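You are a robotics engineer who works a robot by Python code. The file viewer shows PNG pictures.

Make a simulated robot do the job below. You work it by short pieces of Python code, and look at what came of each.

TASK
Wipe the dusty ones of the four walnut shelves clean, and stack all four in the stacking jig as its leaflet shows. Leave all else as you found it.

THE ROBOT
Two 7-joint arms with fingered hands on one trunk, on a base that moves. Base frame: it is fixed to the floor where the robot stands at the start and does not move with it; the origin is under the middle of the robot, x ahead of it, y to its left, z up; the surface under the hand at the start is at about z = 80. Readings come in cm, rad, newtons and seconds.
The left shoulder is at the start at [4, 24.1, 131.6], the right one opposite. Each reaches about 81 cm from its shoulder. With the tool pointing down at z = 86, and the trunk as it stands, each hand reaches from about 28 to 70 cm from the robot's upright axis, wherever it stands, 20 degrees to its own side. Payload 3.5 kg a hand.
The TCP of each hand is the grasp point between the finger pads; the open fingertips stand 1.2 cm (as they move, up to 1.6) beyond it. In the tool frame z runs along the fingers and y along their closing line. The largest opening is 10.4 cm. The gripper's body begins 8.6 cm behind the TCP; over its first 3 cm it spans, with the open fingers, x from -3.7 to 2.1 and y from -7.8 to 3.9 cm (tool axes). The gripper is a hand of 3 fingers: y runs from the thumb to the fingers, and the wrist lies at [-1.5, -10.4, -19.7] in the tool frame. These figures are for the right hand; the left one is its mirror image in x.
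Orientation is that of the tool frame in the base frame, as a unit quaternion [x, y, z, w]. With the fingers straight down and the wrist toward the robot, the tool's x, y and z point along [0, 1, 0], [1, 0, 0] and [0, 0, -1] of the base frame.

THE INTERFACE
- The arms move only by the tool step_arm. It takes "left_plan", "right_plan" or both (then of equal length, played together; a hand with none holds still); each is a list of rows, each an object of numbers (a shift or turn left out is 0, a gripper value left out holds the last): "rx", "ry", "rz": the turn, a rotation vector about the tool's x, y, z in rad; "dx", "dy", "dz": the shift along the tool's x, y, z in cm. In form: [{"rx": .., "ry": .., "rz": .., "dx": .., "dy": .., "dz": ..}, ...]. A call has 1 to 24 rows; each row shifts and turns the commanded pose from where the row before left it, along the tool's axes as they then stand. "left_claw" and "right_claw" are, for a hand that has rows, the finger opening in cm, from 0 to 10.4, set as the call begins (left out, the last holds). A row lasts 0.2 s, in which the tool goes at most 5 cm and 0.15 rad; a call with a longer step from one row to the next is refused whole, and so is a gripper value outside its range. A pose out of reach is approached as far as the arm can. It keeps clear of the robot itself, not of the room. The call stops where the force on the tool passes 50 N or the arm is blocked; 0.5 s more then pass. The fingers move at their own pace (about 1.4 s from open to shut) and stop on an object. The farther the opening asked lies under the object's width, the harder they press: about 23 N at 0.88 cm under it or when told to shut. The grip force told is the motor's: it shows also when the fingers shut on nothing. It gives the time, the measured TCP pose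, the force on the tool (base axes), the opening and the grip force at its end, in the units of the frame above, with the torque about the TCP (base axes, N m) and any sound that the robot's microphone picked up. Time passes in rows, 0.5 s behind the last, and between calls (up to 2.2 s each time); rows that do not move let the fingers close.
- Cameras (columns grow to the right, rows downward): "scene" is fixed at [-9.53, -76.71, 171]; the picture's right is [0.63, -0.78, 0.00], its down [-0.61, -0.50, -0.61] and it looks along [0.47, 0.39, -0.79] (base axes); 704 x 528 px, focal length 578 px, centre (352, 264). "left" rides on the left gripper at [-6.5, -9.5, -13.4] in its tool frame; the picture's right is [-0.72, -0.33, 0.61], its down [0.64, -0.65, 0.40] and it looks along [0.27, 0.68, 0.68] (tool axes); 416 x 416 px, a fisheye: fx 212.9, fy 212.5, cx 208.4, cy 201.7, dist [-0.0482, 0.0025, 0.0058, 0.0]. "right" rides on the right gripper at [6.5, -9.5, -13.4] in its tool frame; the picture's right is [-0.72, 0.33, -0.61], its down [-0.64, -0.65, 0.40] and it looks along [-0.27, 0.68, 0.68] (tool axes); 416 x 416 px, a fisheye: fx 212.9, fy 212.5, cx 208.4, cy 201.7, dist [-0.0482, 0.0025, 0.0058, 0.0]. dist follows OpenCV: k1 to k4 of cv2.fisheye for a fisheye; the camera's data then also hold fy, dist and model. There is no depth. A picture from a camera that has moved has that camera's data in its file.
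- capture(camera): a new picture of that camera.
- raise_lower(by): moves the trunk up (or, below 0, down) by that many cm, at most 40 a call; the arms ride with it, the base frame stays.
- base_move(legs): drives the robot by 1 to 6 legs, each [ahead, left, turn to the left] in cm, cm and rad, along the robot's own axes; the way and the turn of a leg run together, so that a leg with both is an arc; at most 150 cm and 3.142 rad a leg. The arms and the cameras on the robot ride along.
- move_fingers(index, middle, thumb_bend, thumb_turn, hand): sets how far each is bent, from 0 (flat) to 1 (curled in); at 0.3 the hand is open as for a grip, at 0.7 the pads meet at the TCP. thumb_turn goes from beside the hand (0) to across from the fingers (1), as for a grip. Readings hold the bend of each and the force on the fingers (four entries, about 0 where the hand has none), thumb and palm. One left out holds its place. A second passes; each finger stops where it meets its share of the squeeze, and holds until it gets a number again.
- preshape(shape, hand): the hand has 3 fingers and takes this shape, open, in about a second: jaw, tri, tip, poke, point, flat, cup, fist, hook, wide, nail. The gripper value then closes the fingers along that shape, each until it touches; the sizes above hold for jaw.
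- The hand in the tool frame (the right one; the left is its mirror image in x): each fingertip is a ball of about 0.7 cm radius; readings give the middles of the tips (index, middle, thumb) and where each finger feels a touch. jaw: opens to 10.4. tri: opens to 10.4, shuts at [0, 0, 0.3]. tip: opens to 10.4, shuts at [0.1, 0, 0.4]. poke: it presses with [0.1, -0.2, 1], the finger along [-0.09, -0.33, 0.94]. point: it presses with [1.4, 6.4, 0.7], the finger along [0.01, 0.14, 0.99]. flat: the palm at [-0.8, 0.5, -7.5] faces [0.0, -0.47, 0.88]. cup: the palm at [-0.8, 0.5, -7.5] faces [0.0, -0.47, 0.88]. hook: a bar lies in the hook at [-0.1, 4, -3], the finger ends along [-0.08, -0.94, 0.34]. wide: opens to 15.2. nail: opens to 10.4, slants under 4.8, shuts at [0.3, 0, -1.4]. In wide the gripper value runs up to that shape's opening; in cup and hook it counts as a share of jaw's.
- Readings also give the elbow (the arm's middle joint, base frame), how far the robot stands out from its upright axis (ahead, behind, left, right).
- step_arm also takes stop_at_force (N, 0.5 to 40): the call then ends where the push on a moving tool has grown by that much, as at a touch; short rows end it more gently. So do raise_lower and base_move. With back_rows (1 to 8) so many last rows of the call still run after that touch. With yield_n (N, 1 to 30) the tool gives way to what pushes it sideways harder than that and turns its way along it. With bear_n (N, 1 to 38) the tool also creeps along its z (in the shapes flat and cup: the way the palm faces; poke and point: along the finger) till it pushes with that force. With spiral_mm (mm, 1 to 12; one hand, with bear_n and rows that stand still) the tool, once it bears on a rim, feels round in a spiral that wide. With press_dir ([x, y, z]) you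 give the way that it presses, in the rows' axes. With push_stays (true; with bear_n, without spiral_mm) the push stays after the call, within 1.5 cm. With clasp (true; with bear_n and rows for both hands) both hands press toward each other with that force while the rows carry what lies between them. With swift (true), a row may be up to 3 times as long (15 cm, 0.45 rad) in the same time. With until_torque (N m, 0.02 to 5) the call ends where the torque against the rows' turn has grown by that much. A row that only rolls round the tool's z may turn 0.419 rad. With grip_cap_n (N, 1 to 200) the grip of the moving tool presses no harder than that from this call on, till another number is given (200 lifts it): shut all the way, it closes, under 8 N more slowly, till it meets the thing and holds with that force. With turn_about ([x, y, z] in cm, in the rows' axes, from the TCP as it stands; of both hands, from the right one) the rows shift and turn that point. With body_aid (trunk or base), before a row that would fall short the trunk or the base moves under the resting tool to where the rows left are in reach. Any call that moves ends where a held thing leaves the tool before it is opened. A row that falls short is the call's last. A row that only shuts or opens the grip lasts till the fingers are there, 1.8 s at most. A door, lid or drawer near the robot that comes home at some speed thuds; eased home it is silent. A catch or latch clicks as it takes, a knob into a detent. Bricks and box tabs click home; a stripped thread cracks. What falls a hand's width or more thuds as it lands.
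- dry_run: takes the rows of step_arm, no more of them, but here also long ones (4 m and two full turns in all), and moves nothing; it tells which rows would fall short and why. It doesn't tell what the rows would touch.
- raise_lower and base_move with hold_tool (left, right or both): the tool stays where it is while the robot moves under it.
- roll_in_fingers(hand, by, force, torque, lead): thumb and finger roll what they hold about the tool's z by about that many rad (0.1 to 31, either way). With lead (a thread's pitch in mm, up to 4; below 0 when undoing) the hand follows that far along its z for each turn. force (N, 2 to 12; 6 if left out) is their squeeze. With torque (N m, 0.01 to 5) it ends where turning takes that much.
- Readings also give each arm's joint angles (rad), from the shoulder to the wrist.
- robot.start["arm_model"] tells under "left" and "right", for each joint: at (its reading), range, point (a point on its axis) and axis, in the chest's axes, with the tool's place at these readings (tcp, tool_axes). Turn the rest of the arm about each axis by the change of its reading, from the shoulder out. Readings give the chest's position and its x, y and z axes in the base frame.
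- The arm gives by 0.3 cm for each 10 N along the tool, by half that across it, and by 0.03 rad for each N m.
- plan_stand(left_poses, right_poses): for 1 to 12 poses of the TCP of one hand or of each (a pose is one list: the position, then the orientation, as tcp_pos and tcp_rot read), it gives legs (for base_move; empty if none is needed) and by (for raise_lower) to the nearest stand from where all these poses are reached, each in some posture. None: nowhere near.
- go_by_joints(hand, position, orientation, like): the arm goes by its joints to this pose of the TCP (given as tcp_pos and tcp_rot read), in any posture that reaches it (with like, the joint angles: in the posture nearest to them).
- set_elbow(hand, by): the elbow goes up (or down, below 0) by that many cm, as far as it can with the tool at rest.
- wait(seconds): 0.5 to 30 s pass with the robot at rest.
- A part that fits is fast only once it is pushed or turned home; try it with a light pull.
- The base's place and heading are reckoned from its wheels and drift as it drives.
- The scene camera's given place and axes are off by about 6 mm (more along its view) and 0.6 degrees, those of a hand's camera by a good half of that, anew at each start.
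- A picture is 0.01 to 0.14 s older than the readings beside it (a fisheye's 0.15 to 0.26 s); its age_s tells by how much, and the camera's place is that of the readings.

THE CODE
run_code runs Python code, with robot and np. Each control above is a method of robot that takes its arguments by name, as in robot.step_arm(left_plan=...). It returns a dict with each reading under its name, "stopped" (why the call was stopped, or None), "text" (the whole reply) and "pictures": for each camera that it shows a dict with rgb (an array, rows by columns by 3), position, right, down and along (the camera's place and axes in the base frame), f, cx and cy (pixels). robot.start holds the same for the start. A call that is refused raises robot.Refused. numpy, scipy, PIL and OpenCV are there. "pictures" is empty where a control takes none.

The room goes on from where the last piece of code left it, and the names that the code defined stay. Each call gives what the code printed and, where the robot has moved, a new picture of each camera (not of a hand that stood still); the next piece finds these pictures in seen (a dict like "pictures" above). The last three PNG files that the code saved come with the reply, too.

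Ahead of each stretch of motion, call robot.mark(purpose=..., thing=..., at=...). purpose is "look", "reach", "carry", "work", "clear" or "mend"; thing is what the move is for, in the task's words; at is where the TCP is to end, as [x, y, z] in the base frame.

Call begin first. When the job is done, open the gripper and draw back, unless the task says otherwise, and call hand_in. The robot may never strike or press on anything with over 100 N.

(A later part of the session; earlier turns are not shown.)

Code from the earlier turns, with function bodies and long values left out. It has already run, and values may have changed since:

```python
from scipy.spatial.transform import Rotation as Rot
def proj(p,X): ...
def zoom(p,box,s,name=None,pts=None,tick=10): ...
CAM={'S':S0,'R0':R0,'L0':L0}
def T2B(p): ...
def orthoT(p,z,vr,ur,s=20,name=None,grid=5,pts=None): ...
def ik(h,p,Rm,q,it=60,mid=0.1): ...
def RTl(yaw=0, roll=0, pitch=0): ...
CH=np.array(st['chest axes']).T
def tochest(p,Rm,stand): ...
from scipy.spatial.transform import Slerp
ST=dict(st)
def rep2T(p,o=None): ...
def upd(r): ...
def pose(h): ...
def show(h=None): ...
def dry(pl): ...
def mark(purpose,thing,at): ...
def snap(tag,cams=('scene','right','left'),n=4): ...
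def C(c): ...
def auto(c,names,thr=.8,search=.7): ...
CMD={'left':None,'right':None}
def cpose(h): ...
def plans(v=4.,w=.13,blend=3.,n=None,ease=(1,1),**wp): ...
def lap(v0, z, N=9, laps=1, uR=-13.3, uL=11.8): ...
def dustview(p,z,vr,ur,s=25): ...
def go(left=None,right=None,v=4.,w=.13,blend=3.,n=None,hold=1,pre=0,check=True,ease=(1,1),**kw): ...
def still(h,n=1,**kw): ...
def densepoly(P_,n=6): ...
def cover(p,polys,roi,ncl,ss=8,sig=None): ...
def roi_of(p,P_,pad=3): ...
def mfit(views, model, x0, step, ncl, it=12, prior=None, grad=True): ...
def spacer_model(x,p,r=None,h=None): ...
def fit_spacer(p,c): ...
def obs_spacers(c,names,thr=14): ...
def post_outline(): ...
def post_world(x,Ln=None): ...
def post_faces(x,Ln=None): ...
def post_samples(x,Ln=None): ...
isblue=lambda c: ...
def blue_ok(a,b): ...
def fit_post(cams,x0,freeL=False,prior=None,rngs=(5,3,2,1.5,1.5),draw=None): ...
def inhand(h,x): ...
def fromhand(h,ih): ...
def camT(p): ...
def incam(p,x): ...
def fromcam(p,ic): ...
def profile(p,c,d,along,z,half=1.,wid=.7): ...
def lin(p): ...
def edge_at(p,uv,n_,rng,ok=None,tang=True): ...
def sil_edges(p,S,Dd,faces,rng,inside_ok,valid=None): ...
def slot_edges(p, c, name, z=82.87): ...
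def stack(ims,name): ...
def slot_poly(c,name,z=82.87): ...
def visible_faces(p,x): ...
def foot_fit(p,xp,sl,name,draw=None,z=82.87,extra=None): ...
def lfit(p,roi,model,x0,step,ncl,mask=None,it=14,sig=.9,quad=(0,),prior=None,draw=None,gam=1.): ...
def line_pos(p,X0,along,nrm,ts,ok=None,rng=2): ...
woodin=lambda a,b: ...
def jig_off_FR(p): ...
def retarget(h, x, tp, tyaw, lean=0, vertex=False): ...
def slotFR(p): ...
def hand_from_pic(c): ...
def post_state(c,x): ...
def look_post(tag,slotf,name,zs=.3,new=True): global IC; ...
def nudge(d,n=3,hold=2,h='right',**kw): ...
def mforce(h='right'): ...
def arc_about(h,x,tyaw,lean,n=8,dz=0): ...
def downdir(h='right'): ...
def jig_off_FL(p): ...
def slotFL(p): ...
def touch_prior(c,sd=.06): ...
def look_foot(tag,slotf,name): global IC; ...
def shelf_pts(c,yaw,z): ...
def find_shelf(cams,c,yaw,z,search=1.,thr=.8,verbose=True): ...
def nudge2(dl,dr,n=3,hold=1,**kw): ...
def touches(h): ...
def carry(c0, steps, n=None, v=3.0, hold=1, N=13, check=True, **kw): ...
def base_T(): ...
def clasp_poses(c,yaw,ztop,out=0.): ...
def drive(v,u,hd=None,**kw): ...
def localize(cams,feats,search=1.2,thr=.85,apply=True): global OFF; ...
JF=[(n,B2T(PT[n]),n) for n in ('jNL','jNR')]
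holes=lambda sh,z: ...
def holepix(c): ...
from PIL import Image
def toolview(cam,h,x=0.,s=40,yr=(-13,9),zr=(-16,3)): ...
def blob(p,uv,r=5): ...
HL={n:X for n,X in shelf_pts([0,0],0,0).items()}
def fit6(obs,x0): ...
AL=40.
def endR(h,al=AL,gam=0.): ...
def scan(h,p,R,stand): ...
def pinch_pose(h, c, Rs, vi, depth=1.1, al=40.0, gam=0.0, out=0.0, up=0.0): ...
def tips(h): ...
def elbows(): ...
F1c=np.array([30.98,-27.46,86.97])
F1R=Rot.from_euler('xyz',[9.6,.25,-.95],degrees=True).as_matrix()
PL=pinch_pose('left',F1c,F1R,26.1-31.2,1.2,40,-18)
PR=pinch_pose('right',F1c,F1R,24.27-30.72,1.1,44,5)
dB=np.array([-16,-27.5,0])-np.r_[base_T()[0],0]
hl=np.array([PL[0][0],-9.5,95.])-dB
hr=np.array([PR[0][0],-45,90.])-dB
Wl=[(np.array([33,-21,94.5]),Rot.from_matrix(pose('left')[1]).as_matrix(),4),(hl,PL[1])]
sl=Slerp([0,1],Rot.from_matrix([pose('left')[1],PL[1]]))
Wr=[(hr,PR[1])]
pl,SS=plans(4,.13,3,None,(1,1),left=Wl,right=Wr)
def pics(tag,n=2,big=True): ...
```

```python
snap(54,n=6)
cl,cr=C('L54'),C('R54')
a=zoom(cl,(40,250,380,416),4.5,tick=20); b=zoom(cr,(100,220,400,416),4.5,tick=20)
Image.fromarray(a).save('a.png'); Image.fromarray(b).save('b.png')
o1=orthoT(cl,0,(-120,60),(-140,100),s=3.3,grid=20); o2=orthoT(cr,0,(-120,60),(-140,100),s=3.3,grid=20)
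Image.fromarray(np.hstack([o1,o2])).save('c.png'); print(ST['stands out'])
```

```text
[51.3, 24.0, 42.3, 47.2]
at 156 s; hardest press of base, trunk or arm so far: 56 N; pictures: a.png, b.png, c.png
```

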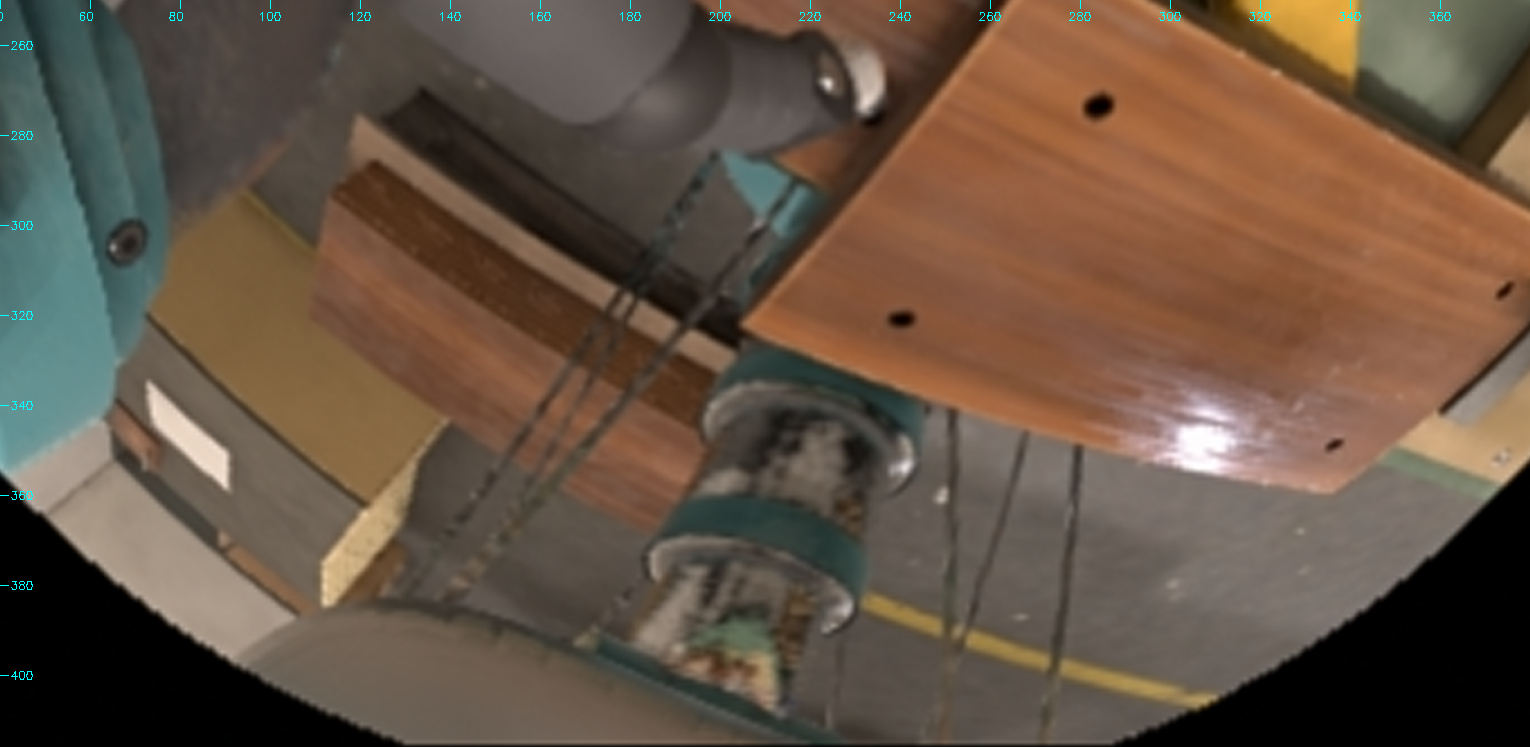

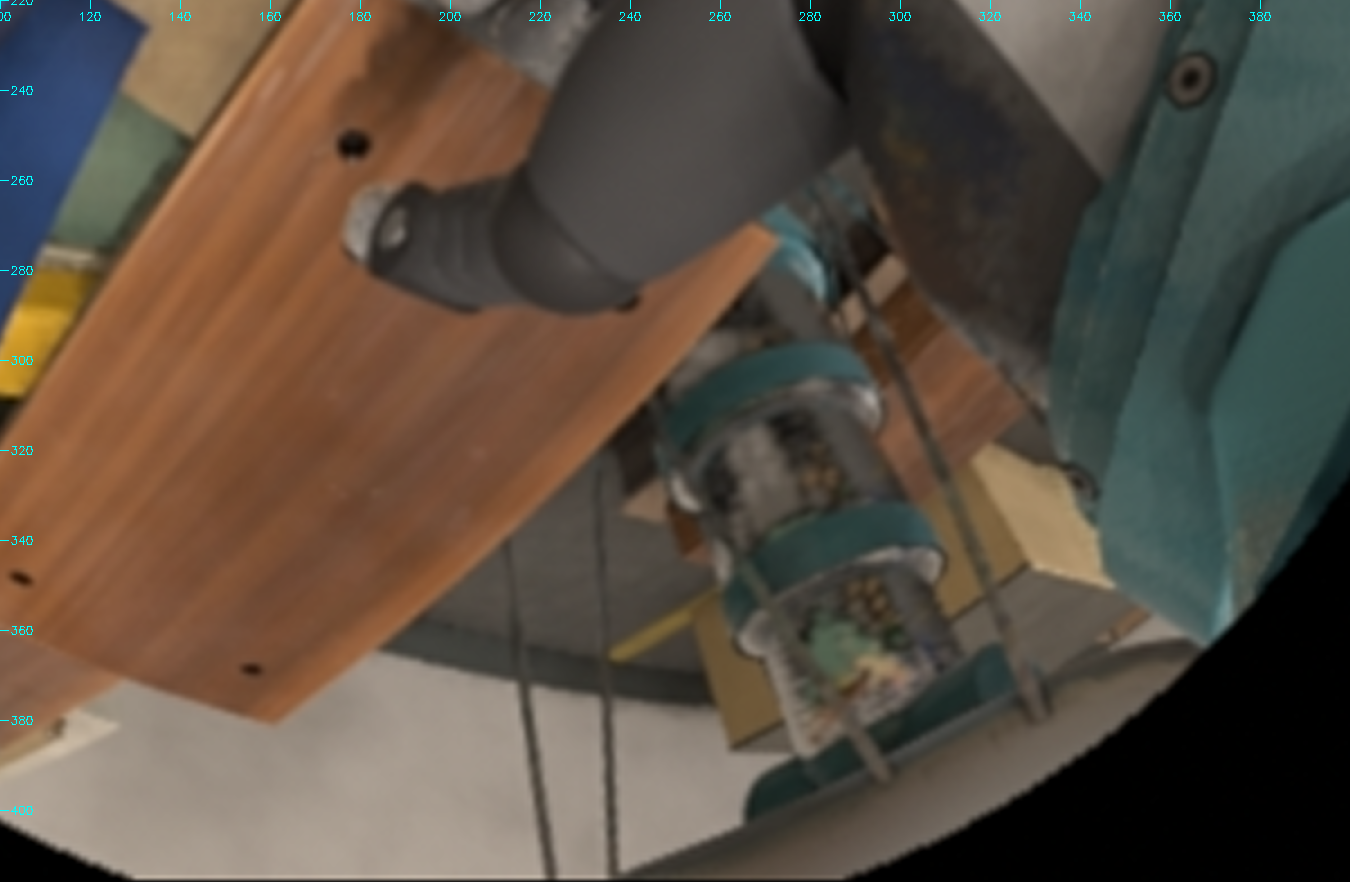

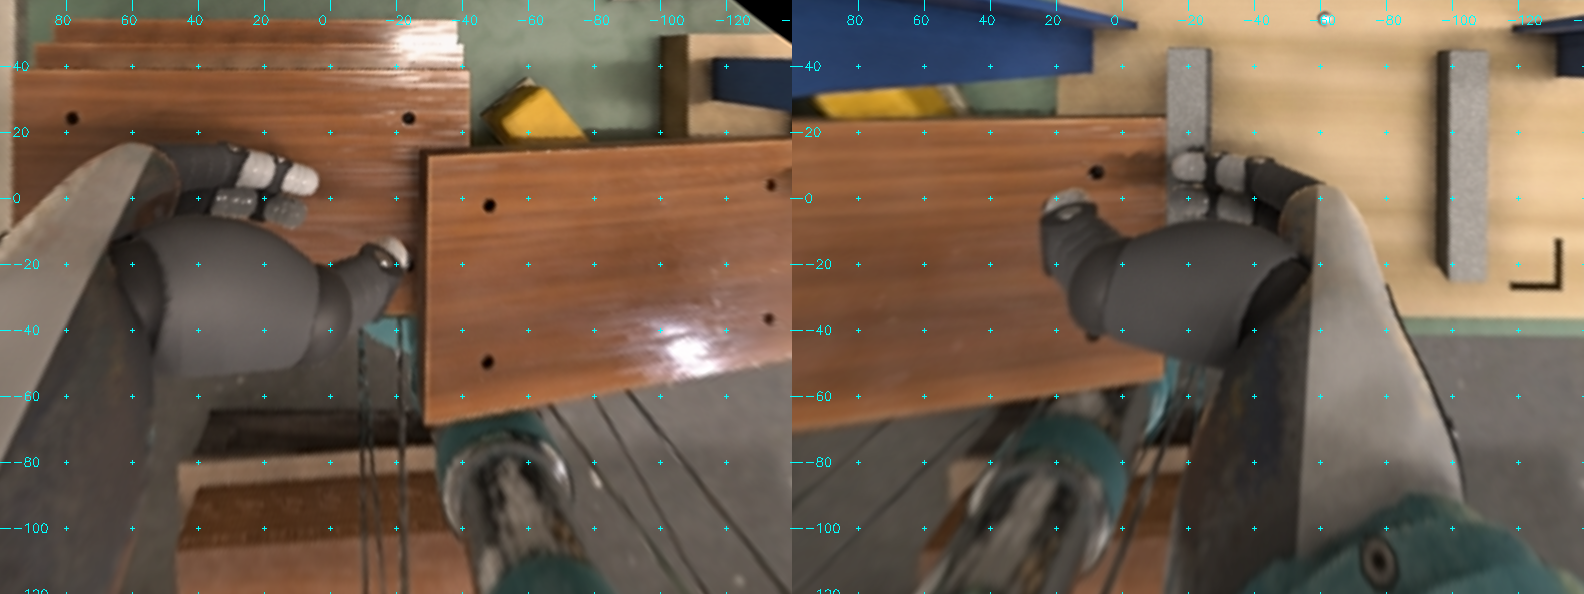

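```python
mark('mend','shelf 1',[PL[0][0],-9.5,95])
drive(-16,-27.5,0)
show(); elbows(); snap(55,n=4)
P2=np.array([36.03,-.8,-.09])
localize(['L55','R55'],JF+holes(P2,87.5))
Image.fromarray(np.hstack([CAM['L55']['rgb'],CAM['R55']['rgb']]).astype(np.uint8)).resize((1664,832),Image.LANCZOS).save('h.png')
```

```text
base (array([-16.67059057, -27.43608929]), np.float64(0.07329181740125845)) None t 157.3
left [25.17 -9.65 95.21] ypr [ 71.    3.5 -41. ] F [-0.5 -0.3 -0.3] Tq [0.01, 0.0, 0.03] open 4.04 grip 0.0 ff [0.1, 0.1, 0.0, 0.0, 0.0, 0.1]
    q [0.546, 0.415, -0.478, 1.735, 0.707, -2.009, 1.827] elbow [  3.2   7.7 108.2]
right [ 23.75 -44.99  89.82] ypr [-95.9  -0.9 -55.6] F [0.  0.  0.1] Tq [0.0, 0.02, 0.01] open 4.26 grip 0.0 ff [0.0, 0.0, 0.1, 0.0, 0.1, 0.1]
    q [0.288, 0.585, -0.442, 1.794, 0.909, -1.559, 2.194] elbow [ -3.7 -66.8 107.4]
    stopped: None t 157.3 []
elbows rel. base [array([ 20.,  35., 108.]), array([ 13., -39., 107.])] ['hardest press of base, trunk or arm so far: 56 N']
   L55 FL [-0.29  0.04] 0.98
   L55 NL [-0.34  0.03] 0.98
   L55 FR [-0.32 -0.02] 0.99
   R55 jNR [-0.27 -0.43] 0.97
shift [0.33 0.02] turn 0.02 res 0.43
at 157 s; hardest press of base, trunk or arm so far: 56 N; pictures: scene, right, left, h.png
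```

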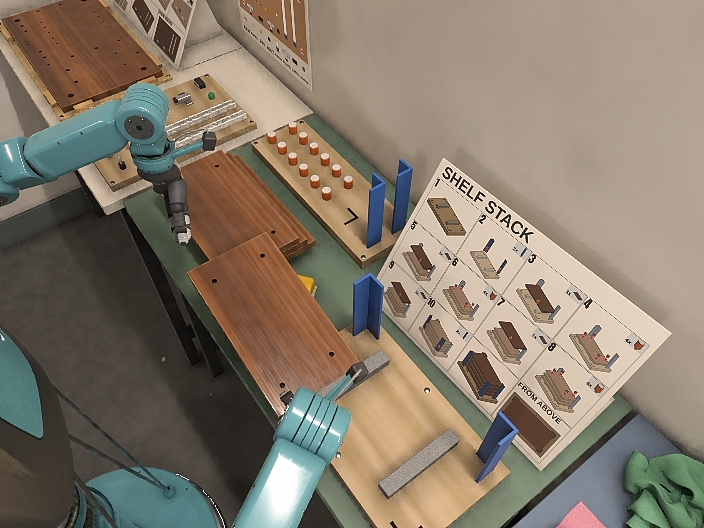

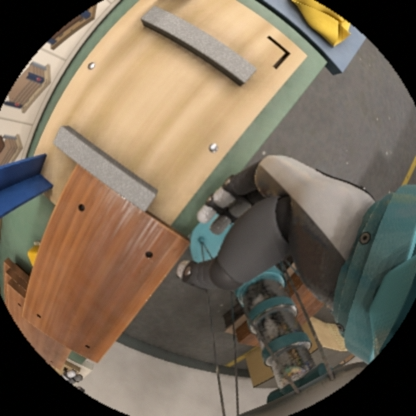

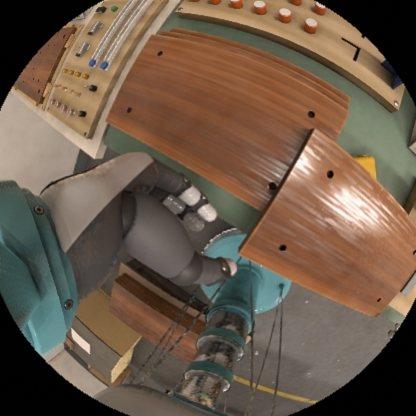

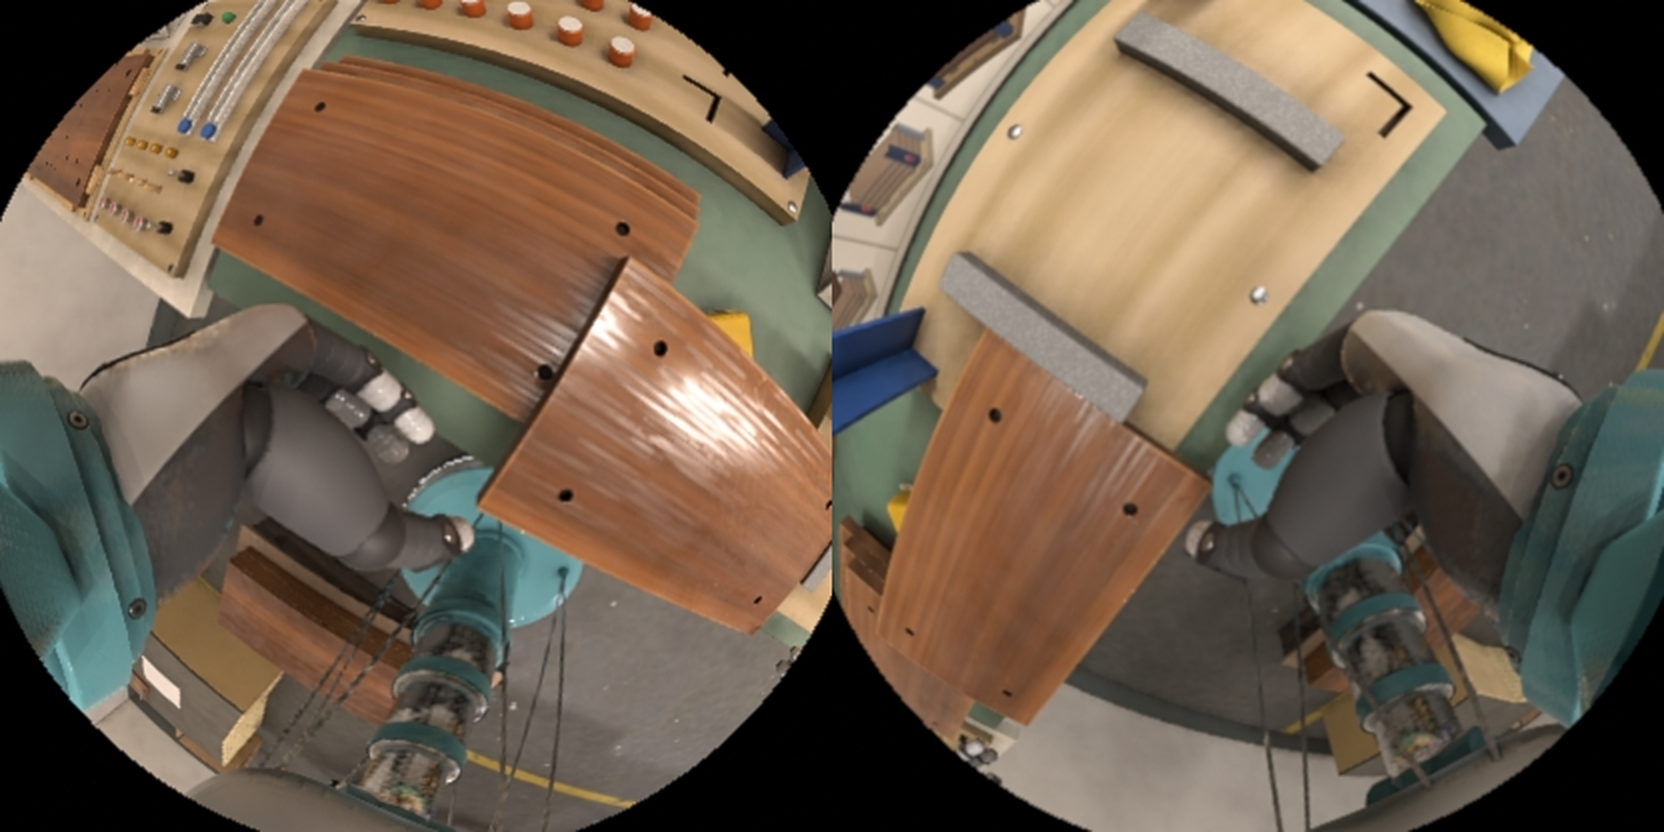

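```python
cl,cr=C('L55'),C('R55')
def obs_holes(p,y,names=('FL','NL','FR','NR'),r=5):
    o=[]
    for n in names:
        uv=proj(p,T2B(y[:3]+Rot.from_euler('xyz',y[3:],degrees=True).apply(HL[n])))
        if not(7<uv[0]<p['rgb'].shape[1]-7 and 7<uv[1]<p['rgb'].shape[0]-7): continue
        b=blob(p,uv,r); b=blob(p,b,r); o.append((p,n,b))
    return o
y0=np.r_[F1c,9.6,.25,-.95]
ol=obs_holes(cl,y0,('FL','NL','NR')); orr=obs_holes(cr,y0)
yb=fit6(ol+orr,y0); yl=fit6(ol,y0); yr=fit6(orr,y0)
a=orthoT(cr,82.87,(18,34),(-52,-32),s=40,grid=1); b=orthoT(cr,84.5,(18,34),(-52,-32),s=40,grid=1)
Image.fromarray(np.hstack([a,b])).save('a.png')
a=orthoT(cl,87.5,(20,36),(-22,-2),s=40,grid=1); b=orthoT(cr,80.2,(18,34),(-62,-42),s=40,grid=1)
Image.fromarray(np.hstack([a,b])).save('b.png')
print(tips('left').round(2),tips('right').round(2))
```

```text
[ 3.088e+01 -2.735e+01  8.697e+01  1.052e+01 -8.000e-02 -5.400e-01] [ 0.2 -0.1  0.7 -0.   0.4 -0.6  0.4  0.   0.3 -0.1  0.4  0.8 -0.3  0.2]
[ 30.83 -27.3   87.07  10.4   -0.38  -0.75] [ 0. -0.  0.  0. -0. -0.]
[ 30.93 -27.53  87.13  10.34  -0.13  -0.61] [-0.1 -0.   0.1  0.   0.   0.  -0.  -0. ]
[[ 26.55  -8.07  93.04]
 [ 24.89  -7.52  93.15]
 [ 24.87 -11.9   96.89]] [[ 24.47 -46.39  87.2 ]
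 [ 22.8  -46.13  87.28]
 [ 24.39 -43.15  92.09]]
at 157 s; hardest press of base, trunk or arm so far: 56 N; pictures: a.png, b.png
```

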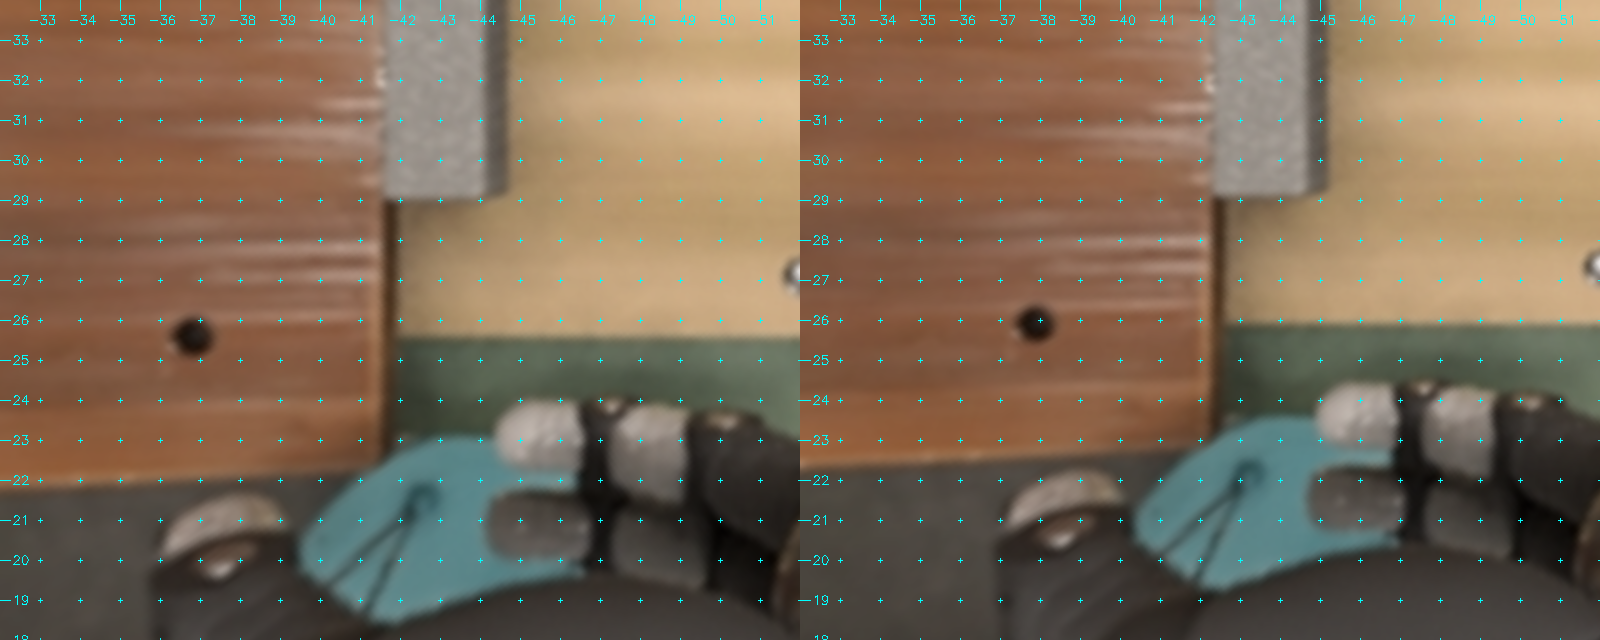

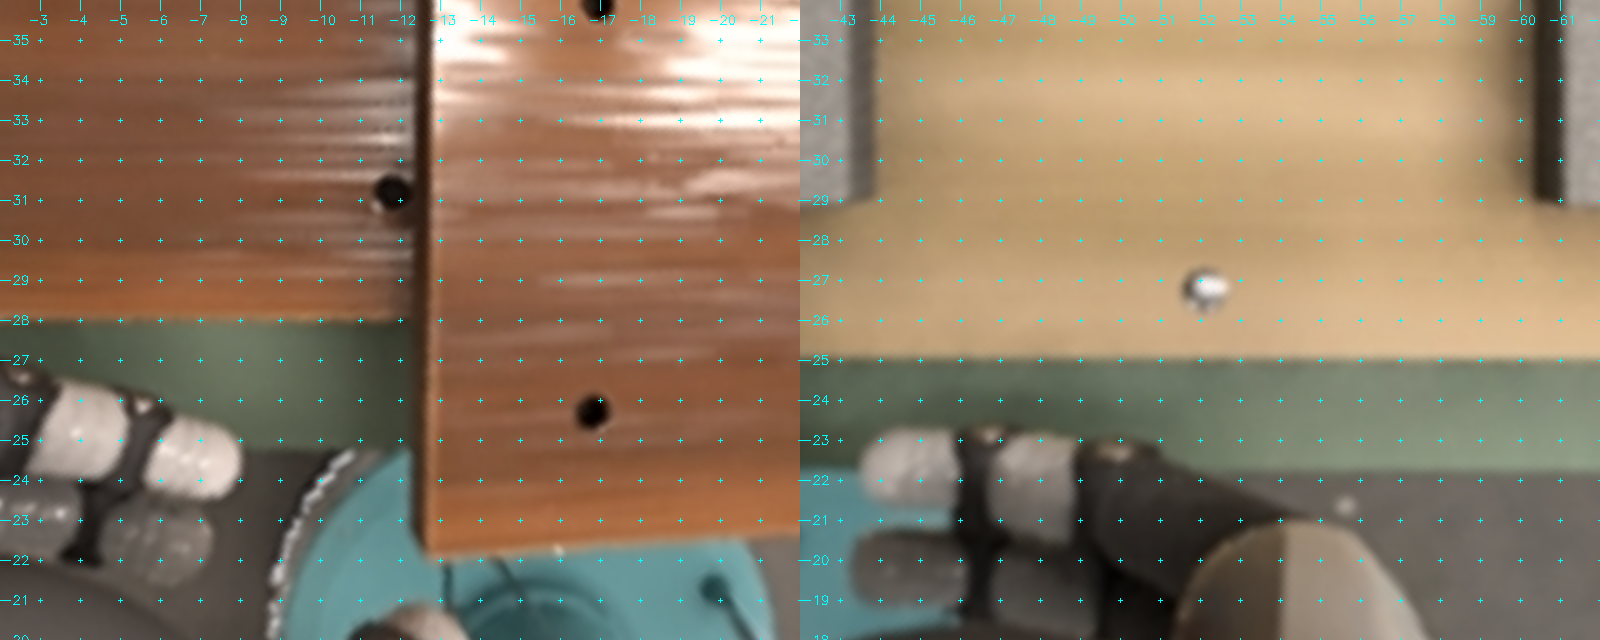

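```python
F1c=np.array([30.9,-27.42,87.03]); F1R=Rot.from_euler('xyz',[10.1,0,-.65],degrees=True).as_matrix()
def PP(out,up=0):
    return pinch_pose('left',F1c,F1R,25.85-31.06,1.2,40,-18,out,up),pinch_pose('right',F1c,F1R,24.42-30.74,1.1,44,5,out,up)
A_,B_=PP(2.3),PP(0)
print(A_[0][0].round(2),A_[1][0].round(2),B_[0][0].round(2),B_[1][0].round(2))
mark('mend','shelf 1',B_[0][0])
CMD['left']=CMD['right']=None
r=go(left=[A_[0]+(1.,),B_[0]],right=[A_[1]+(1.,),B_[1]],n=10,hold=2,stop_at_force=5)
show(); elbows(); print(tips('left').round(2),tips('right').round(2)); pics(56)
```

```text
[ 25.01 -12.09  89.17] [ 23.91 -42.03  83.85] [ 24.98 -14.35  88.76] [ 23.94 -39.77  84.26]
left [ 24.98 -14.31  88.67] ypr [ 71.7   3.4 -40.5] F [ 0.7  0.3 -0.8] Tq [0.01, -0.04, 0.0] open 4.04 grip 0.1 ff [0.0, 0.0, 0.0, 0.0, 0.0, 0.1]
    q [0.543, 0.375, -0.684, 1.602, 0.67, -1.791, 1.923] elbow [  3.4   5.9 107.8]
right [ 23.89 -39.79  84.28] ypr [-95.4  -0.7 -56.1] F [ 0.3 -0.3 -0.1] Tq [0.02, -0.01, -0.02] open 4.26 grip 0.0 ff [0.0, 0.0, 0.0, 0.0, 0.0, 0.0]
    q [0.286, 0.44, -0.545, 1.639, 0.773, -1.433, 2.175] elbow [ -3.2 -62.9 105.5]
    stopped: None t 161.4 []
elbows rel. base [array([ 20.,  33., 108.]), array([ 13., -35., 106.])] ['hardest press of base, trunk or arm so far: 56 N']
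[[ 26.03 -12.71  86.52]
 [ 24.36 -12.18  86.62]
 [ 24.37 -16.59  90.32]] [[ 24.31 -41.17  81.65]
 [ 22.63 -40.93  81.73]
 [ 24.17 -37.98  86.57]]
at 161 s; hardest press of base, trunk or arm so far: 56 N; pictures: scene, right, left, s.png, h.png
```

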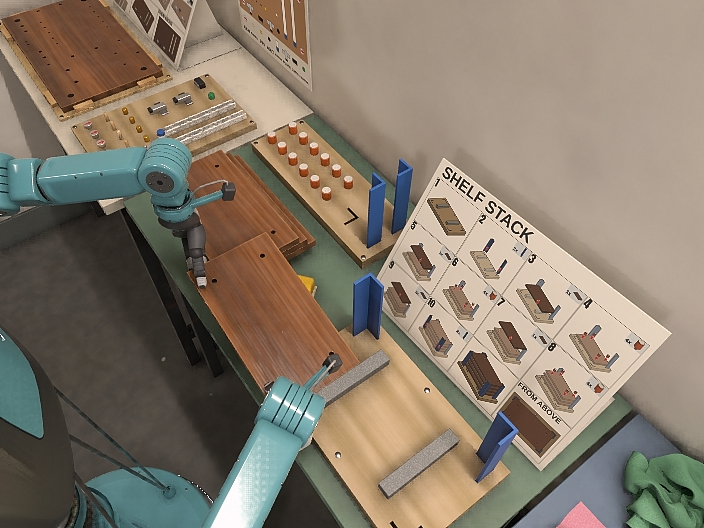

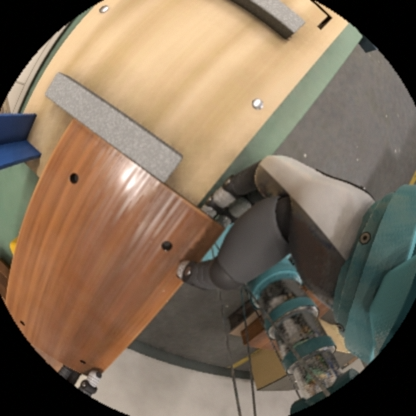

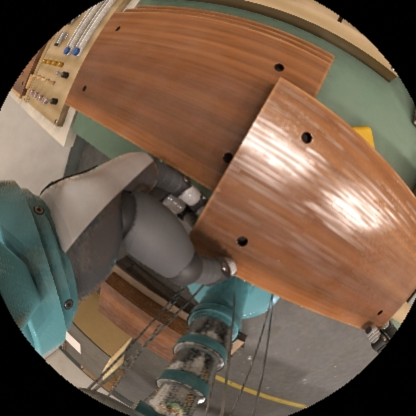

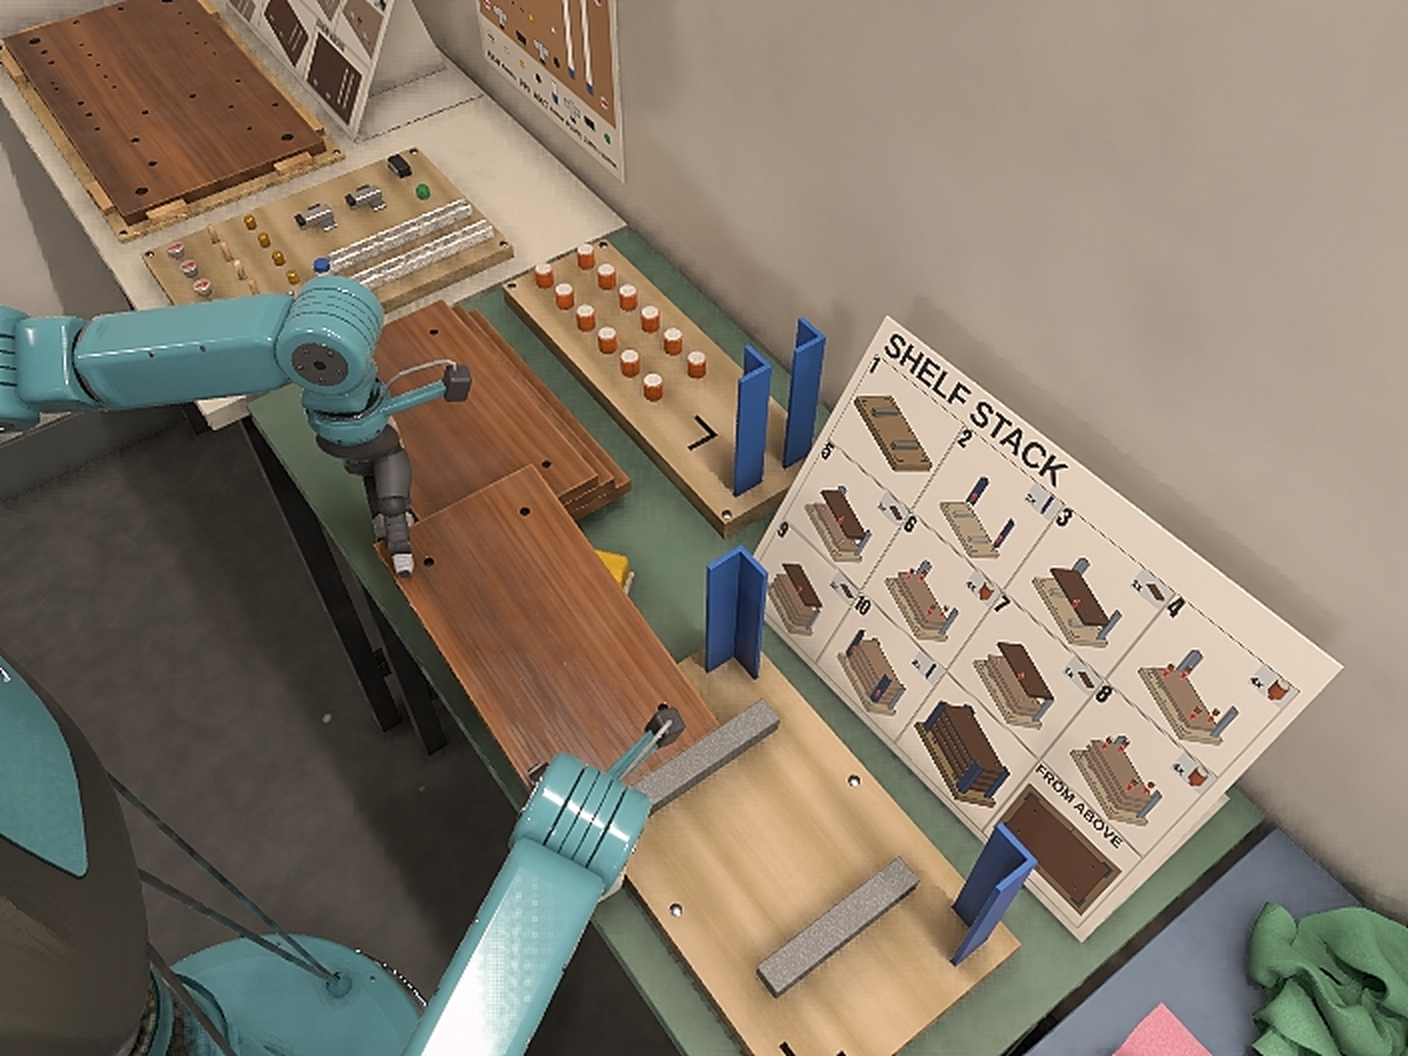

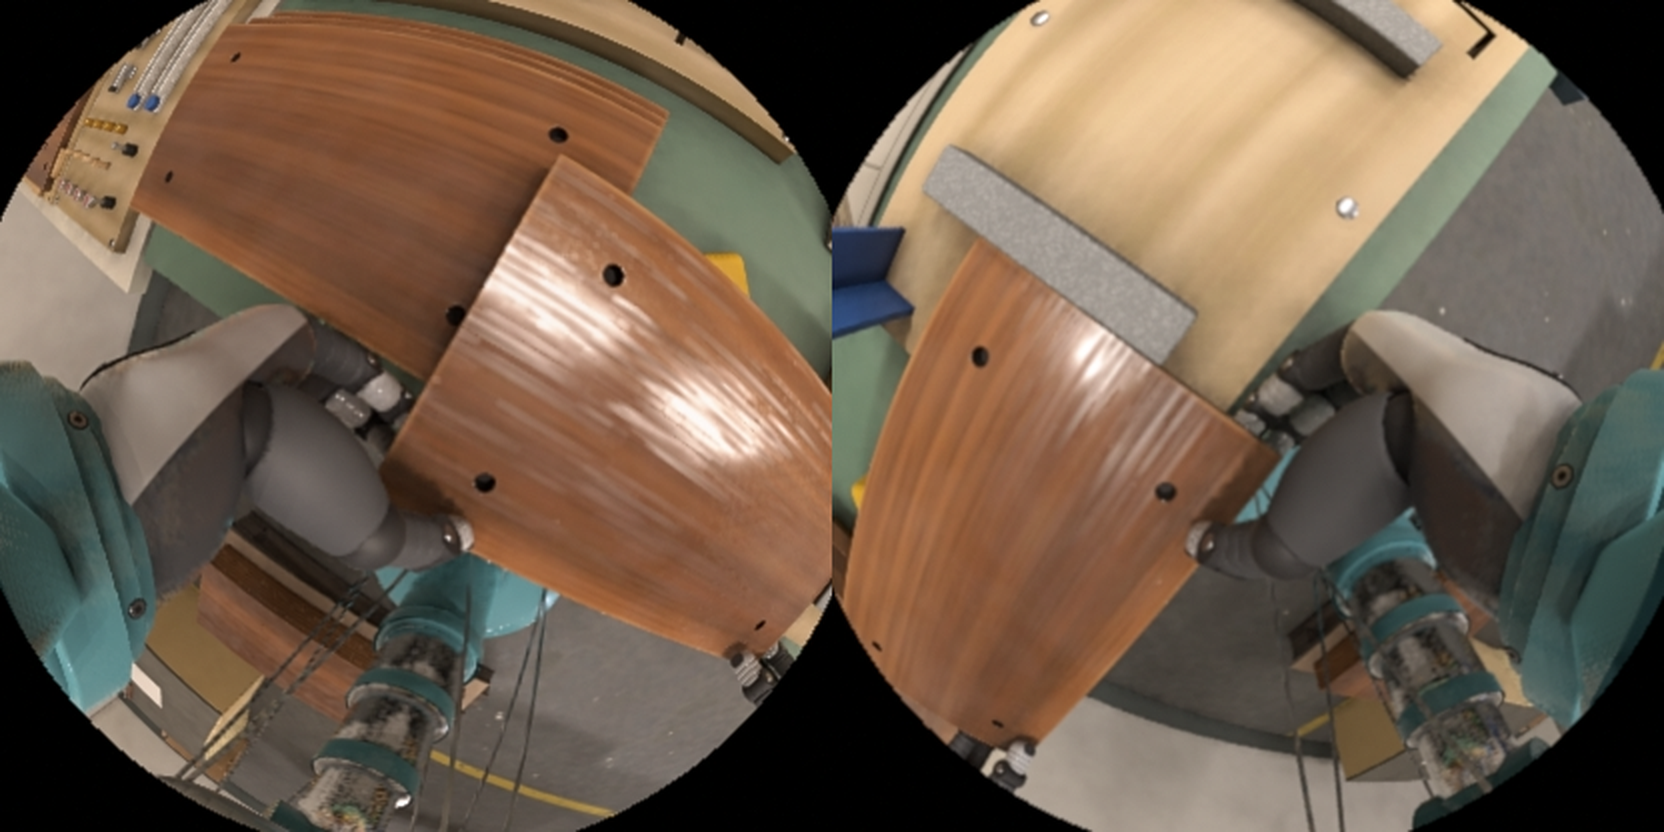

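```python
def shelf6(tag,y0,names={'L':('FL','NL'),'R':('FR','NR')},extra=True):
    o=[]
    for k in 'LR':
        p=C(k+str(tag)); o+=obs_holes(p,y0,names[k],6)
    return fit6(o,y0)
def tips_in(y):
    Rs=Rot.from_euler('xyz',y[3:],degrees=True).as_matrix()
    for h in ('left','right'): print(h,((tips(h)-y[:3])@Rs).round(2).tolist())
y=shelf6(56,np.r_[F1c,10.1,0,-.65]); tips_in(y)
mark('mend','shelf 1',pose('left')[0])
r=upd(robot.step_arm(left_plan=[{'dx':0.}],left_claw=0,grip_cap_n=200)); 
r=upd(robot.move_fingers(index=.7,thumb_bend=.7,hand='right')); CMD['left']=CMD['right']=None
show(); print(ST['right_bend'],ST['right_fingertips'],ST['left_fingertips']); snap(57,n=2); y=shelf6(57,y); tips_in(y)
```

```text
[ 3.105e+01 -2.742e+01  8.693e+01  1.032e+01  6.000e-02 -4.900e-01] [-0.1 -0.2  0.4  0.1 -0.   0.3  0.1 -0.1]
left [[-5.15, 14.35, -3.04], [-6.82, 14.88, -3.03], [-6.78, 11.2, 1.4]]
right [[-6.62, -14.54, -2.73], [-8.3, -14.3, -2.69], [-6.79, -10.51, 1.54]]
left [ 24.77 -14.19  88.7 ] ypr [ 71.9   3.1 -41.2] F [0.  2.6 0.4] Tq [-0.4, 0.25, 0.1] open 1.72 grip 23.2 ff [16.3, 9.4, 0.0, 0.0, 21.6, 0.0]
    q [0.536, 0.377, -0.677, 1.604, 0.677, -1.784, 1.922] elbow [  2.9   6.5 107.8]
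right [ 23.9  -39.86  84.83] ypr [-95.4  -0.8 -56.6] F [-0.  -3.1  8.8] Tq [0.24, 0.0, -0.03] open 2.58 grip 13.1 ff [8.9, 0.4, 0.0, 0.0, 17.3, 0.1]
    q [0.288, 0.443, -0.536, 1.644, 0.787, -1.435, 2.173] elbow [ -3.3 -63.1 105.3]
    stopped: None t 164.1 ['left_touch: [[-0.72, 1.95, -1.19], [1.11, 0.94, 0.19], [0.02, -1.41, 0.5]]', 'right_touch: [[0.62, 2.67, -0.48], [-0.85, 2.31, 0.03], [-0.19, -0.68, 0.81]]']
[0.49, 0.54, 0.73, 1.0] [[0.7, 2.88, 0.87], [-1.12, 2.83, 0.39], [-0.19, -0.94, 0.46]] [[-0.49, 1.42, 0.29], [1.17, 1.29, 0.39], [0.06, -1.68, 0.21]]
[ 31.15 -27.38  87.1   10.07  -1.14  -0.16] [-0.2 -0.2  1.   0.2  0.1  1.   0.  -0.2]
left [[-5.74, 13.76, -1.9], [-7.36, 14.13, -1.83], [-6.81, 12.13, 0.58]]
right [[-6.74, -14.08, -2.61], [-8.57, -14.22, -2.21], [-7.35, -11.68, 0.46]]
at 164 s; hardest press of base, trunk or arm so far: 56 N; pictures: scene, right, left
```

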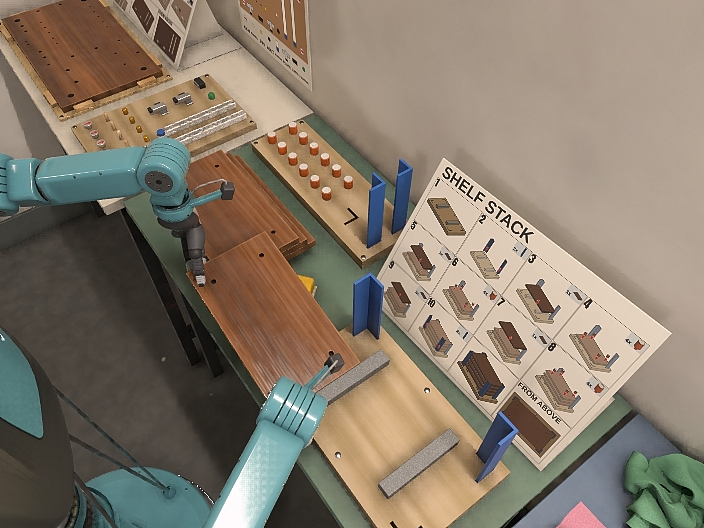

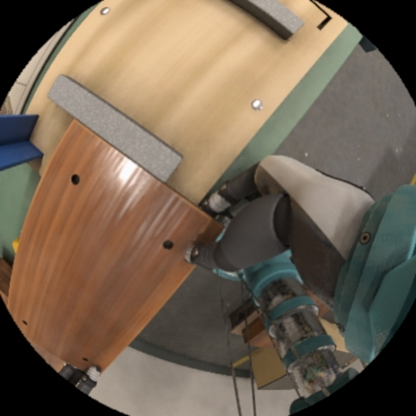

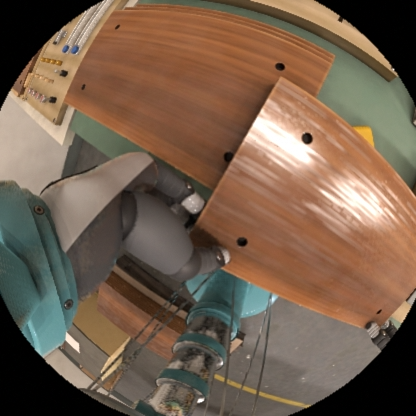

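```python
Rx=lambda a:Rot.from_euler('x',a,degrees=True).as_matrix()
CMD['left']=CMD['right']=None
(pl_,Rl_),(pr_,Rr_)=pose('left'),pose('right')
mark('mend','shelf 1',pr_+[0,.3,3.7])
r=go(left=[(pl_+[0,.6,.4],Rx(-9)@Rl_)],right=[(pr_+[0,.35,3.7],Rx(-2)@Rr_)],n=7,hold=2,check=False)
show(); print(ST['right_bend'],ST['right_fingertips'],ST['left_fingertips']); pics(58)
```

```text
STOPPED stopped in row 6 (right hand): the held thing left the tool; the commanded pose is now the measured one
left [ 25.1  -13.83  89.14] ypr [ 71.8   1.5 -47.8] F [ 0.5  0.9 -1.1] Tq [-0.26, 0.21, 0.04] open 1.66 grip 22.9 ff [14.4, 7.5, 0.0, 0.0, 19.5, 0.0]
    q [0.499, 0.412, -0.597, 1.604, 0.775, -1.726, 1.854] elbow [  2.2   7.4 107.6]
right [ 23.79 -39.9   86.63] ypr [-95.4  -1.2 -54.5] F [-1.6 -1.1 -2.7] Tq [0.3, -0.01, 0.01] open 2.43 grip 11.0 ff [11.7, 0.8, 0.1, 0.0, 9.7, 0.1]
    q [0.304, 0.449, -0.541, 1.719, 0.766, -1.524, 2.236] elbow [ -2.8 -63.  105.7]
    stopped: stopped in row 6 (right hand): the held thing left the tool; the commanded pose is now the measured one t 165.6 ['left_touch: [[-0.74, 1.97, -1.28], [1.2, 0.77, 0.09], [0.0, -1.3, 0.45]]', 'right_touch: [[0.53, 2.57, -0.24], [-1.03, 2.44, -0.06], [-0.39, -0.43, 0.71]]']
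[0.49, 0.54, 0.71, 1.0] [[0.53, 2.91, 0.8], [-1.12, 2.83, 0.39], [-0.36, -0.88, 0.27]] [[-0.49, 1.42, 0.29], [1.24, 1.21, 0.42], [0.02, -1.7, 0.23]]
at 166 s; hardest press of base, trunk or arm so far: 56 N; pictures: scene, right, left, s.png, h.png
```

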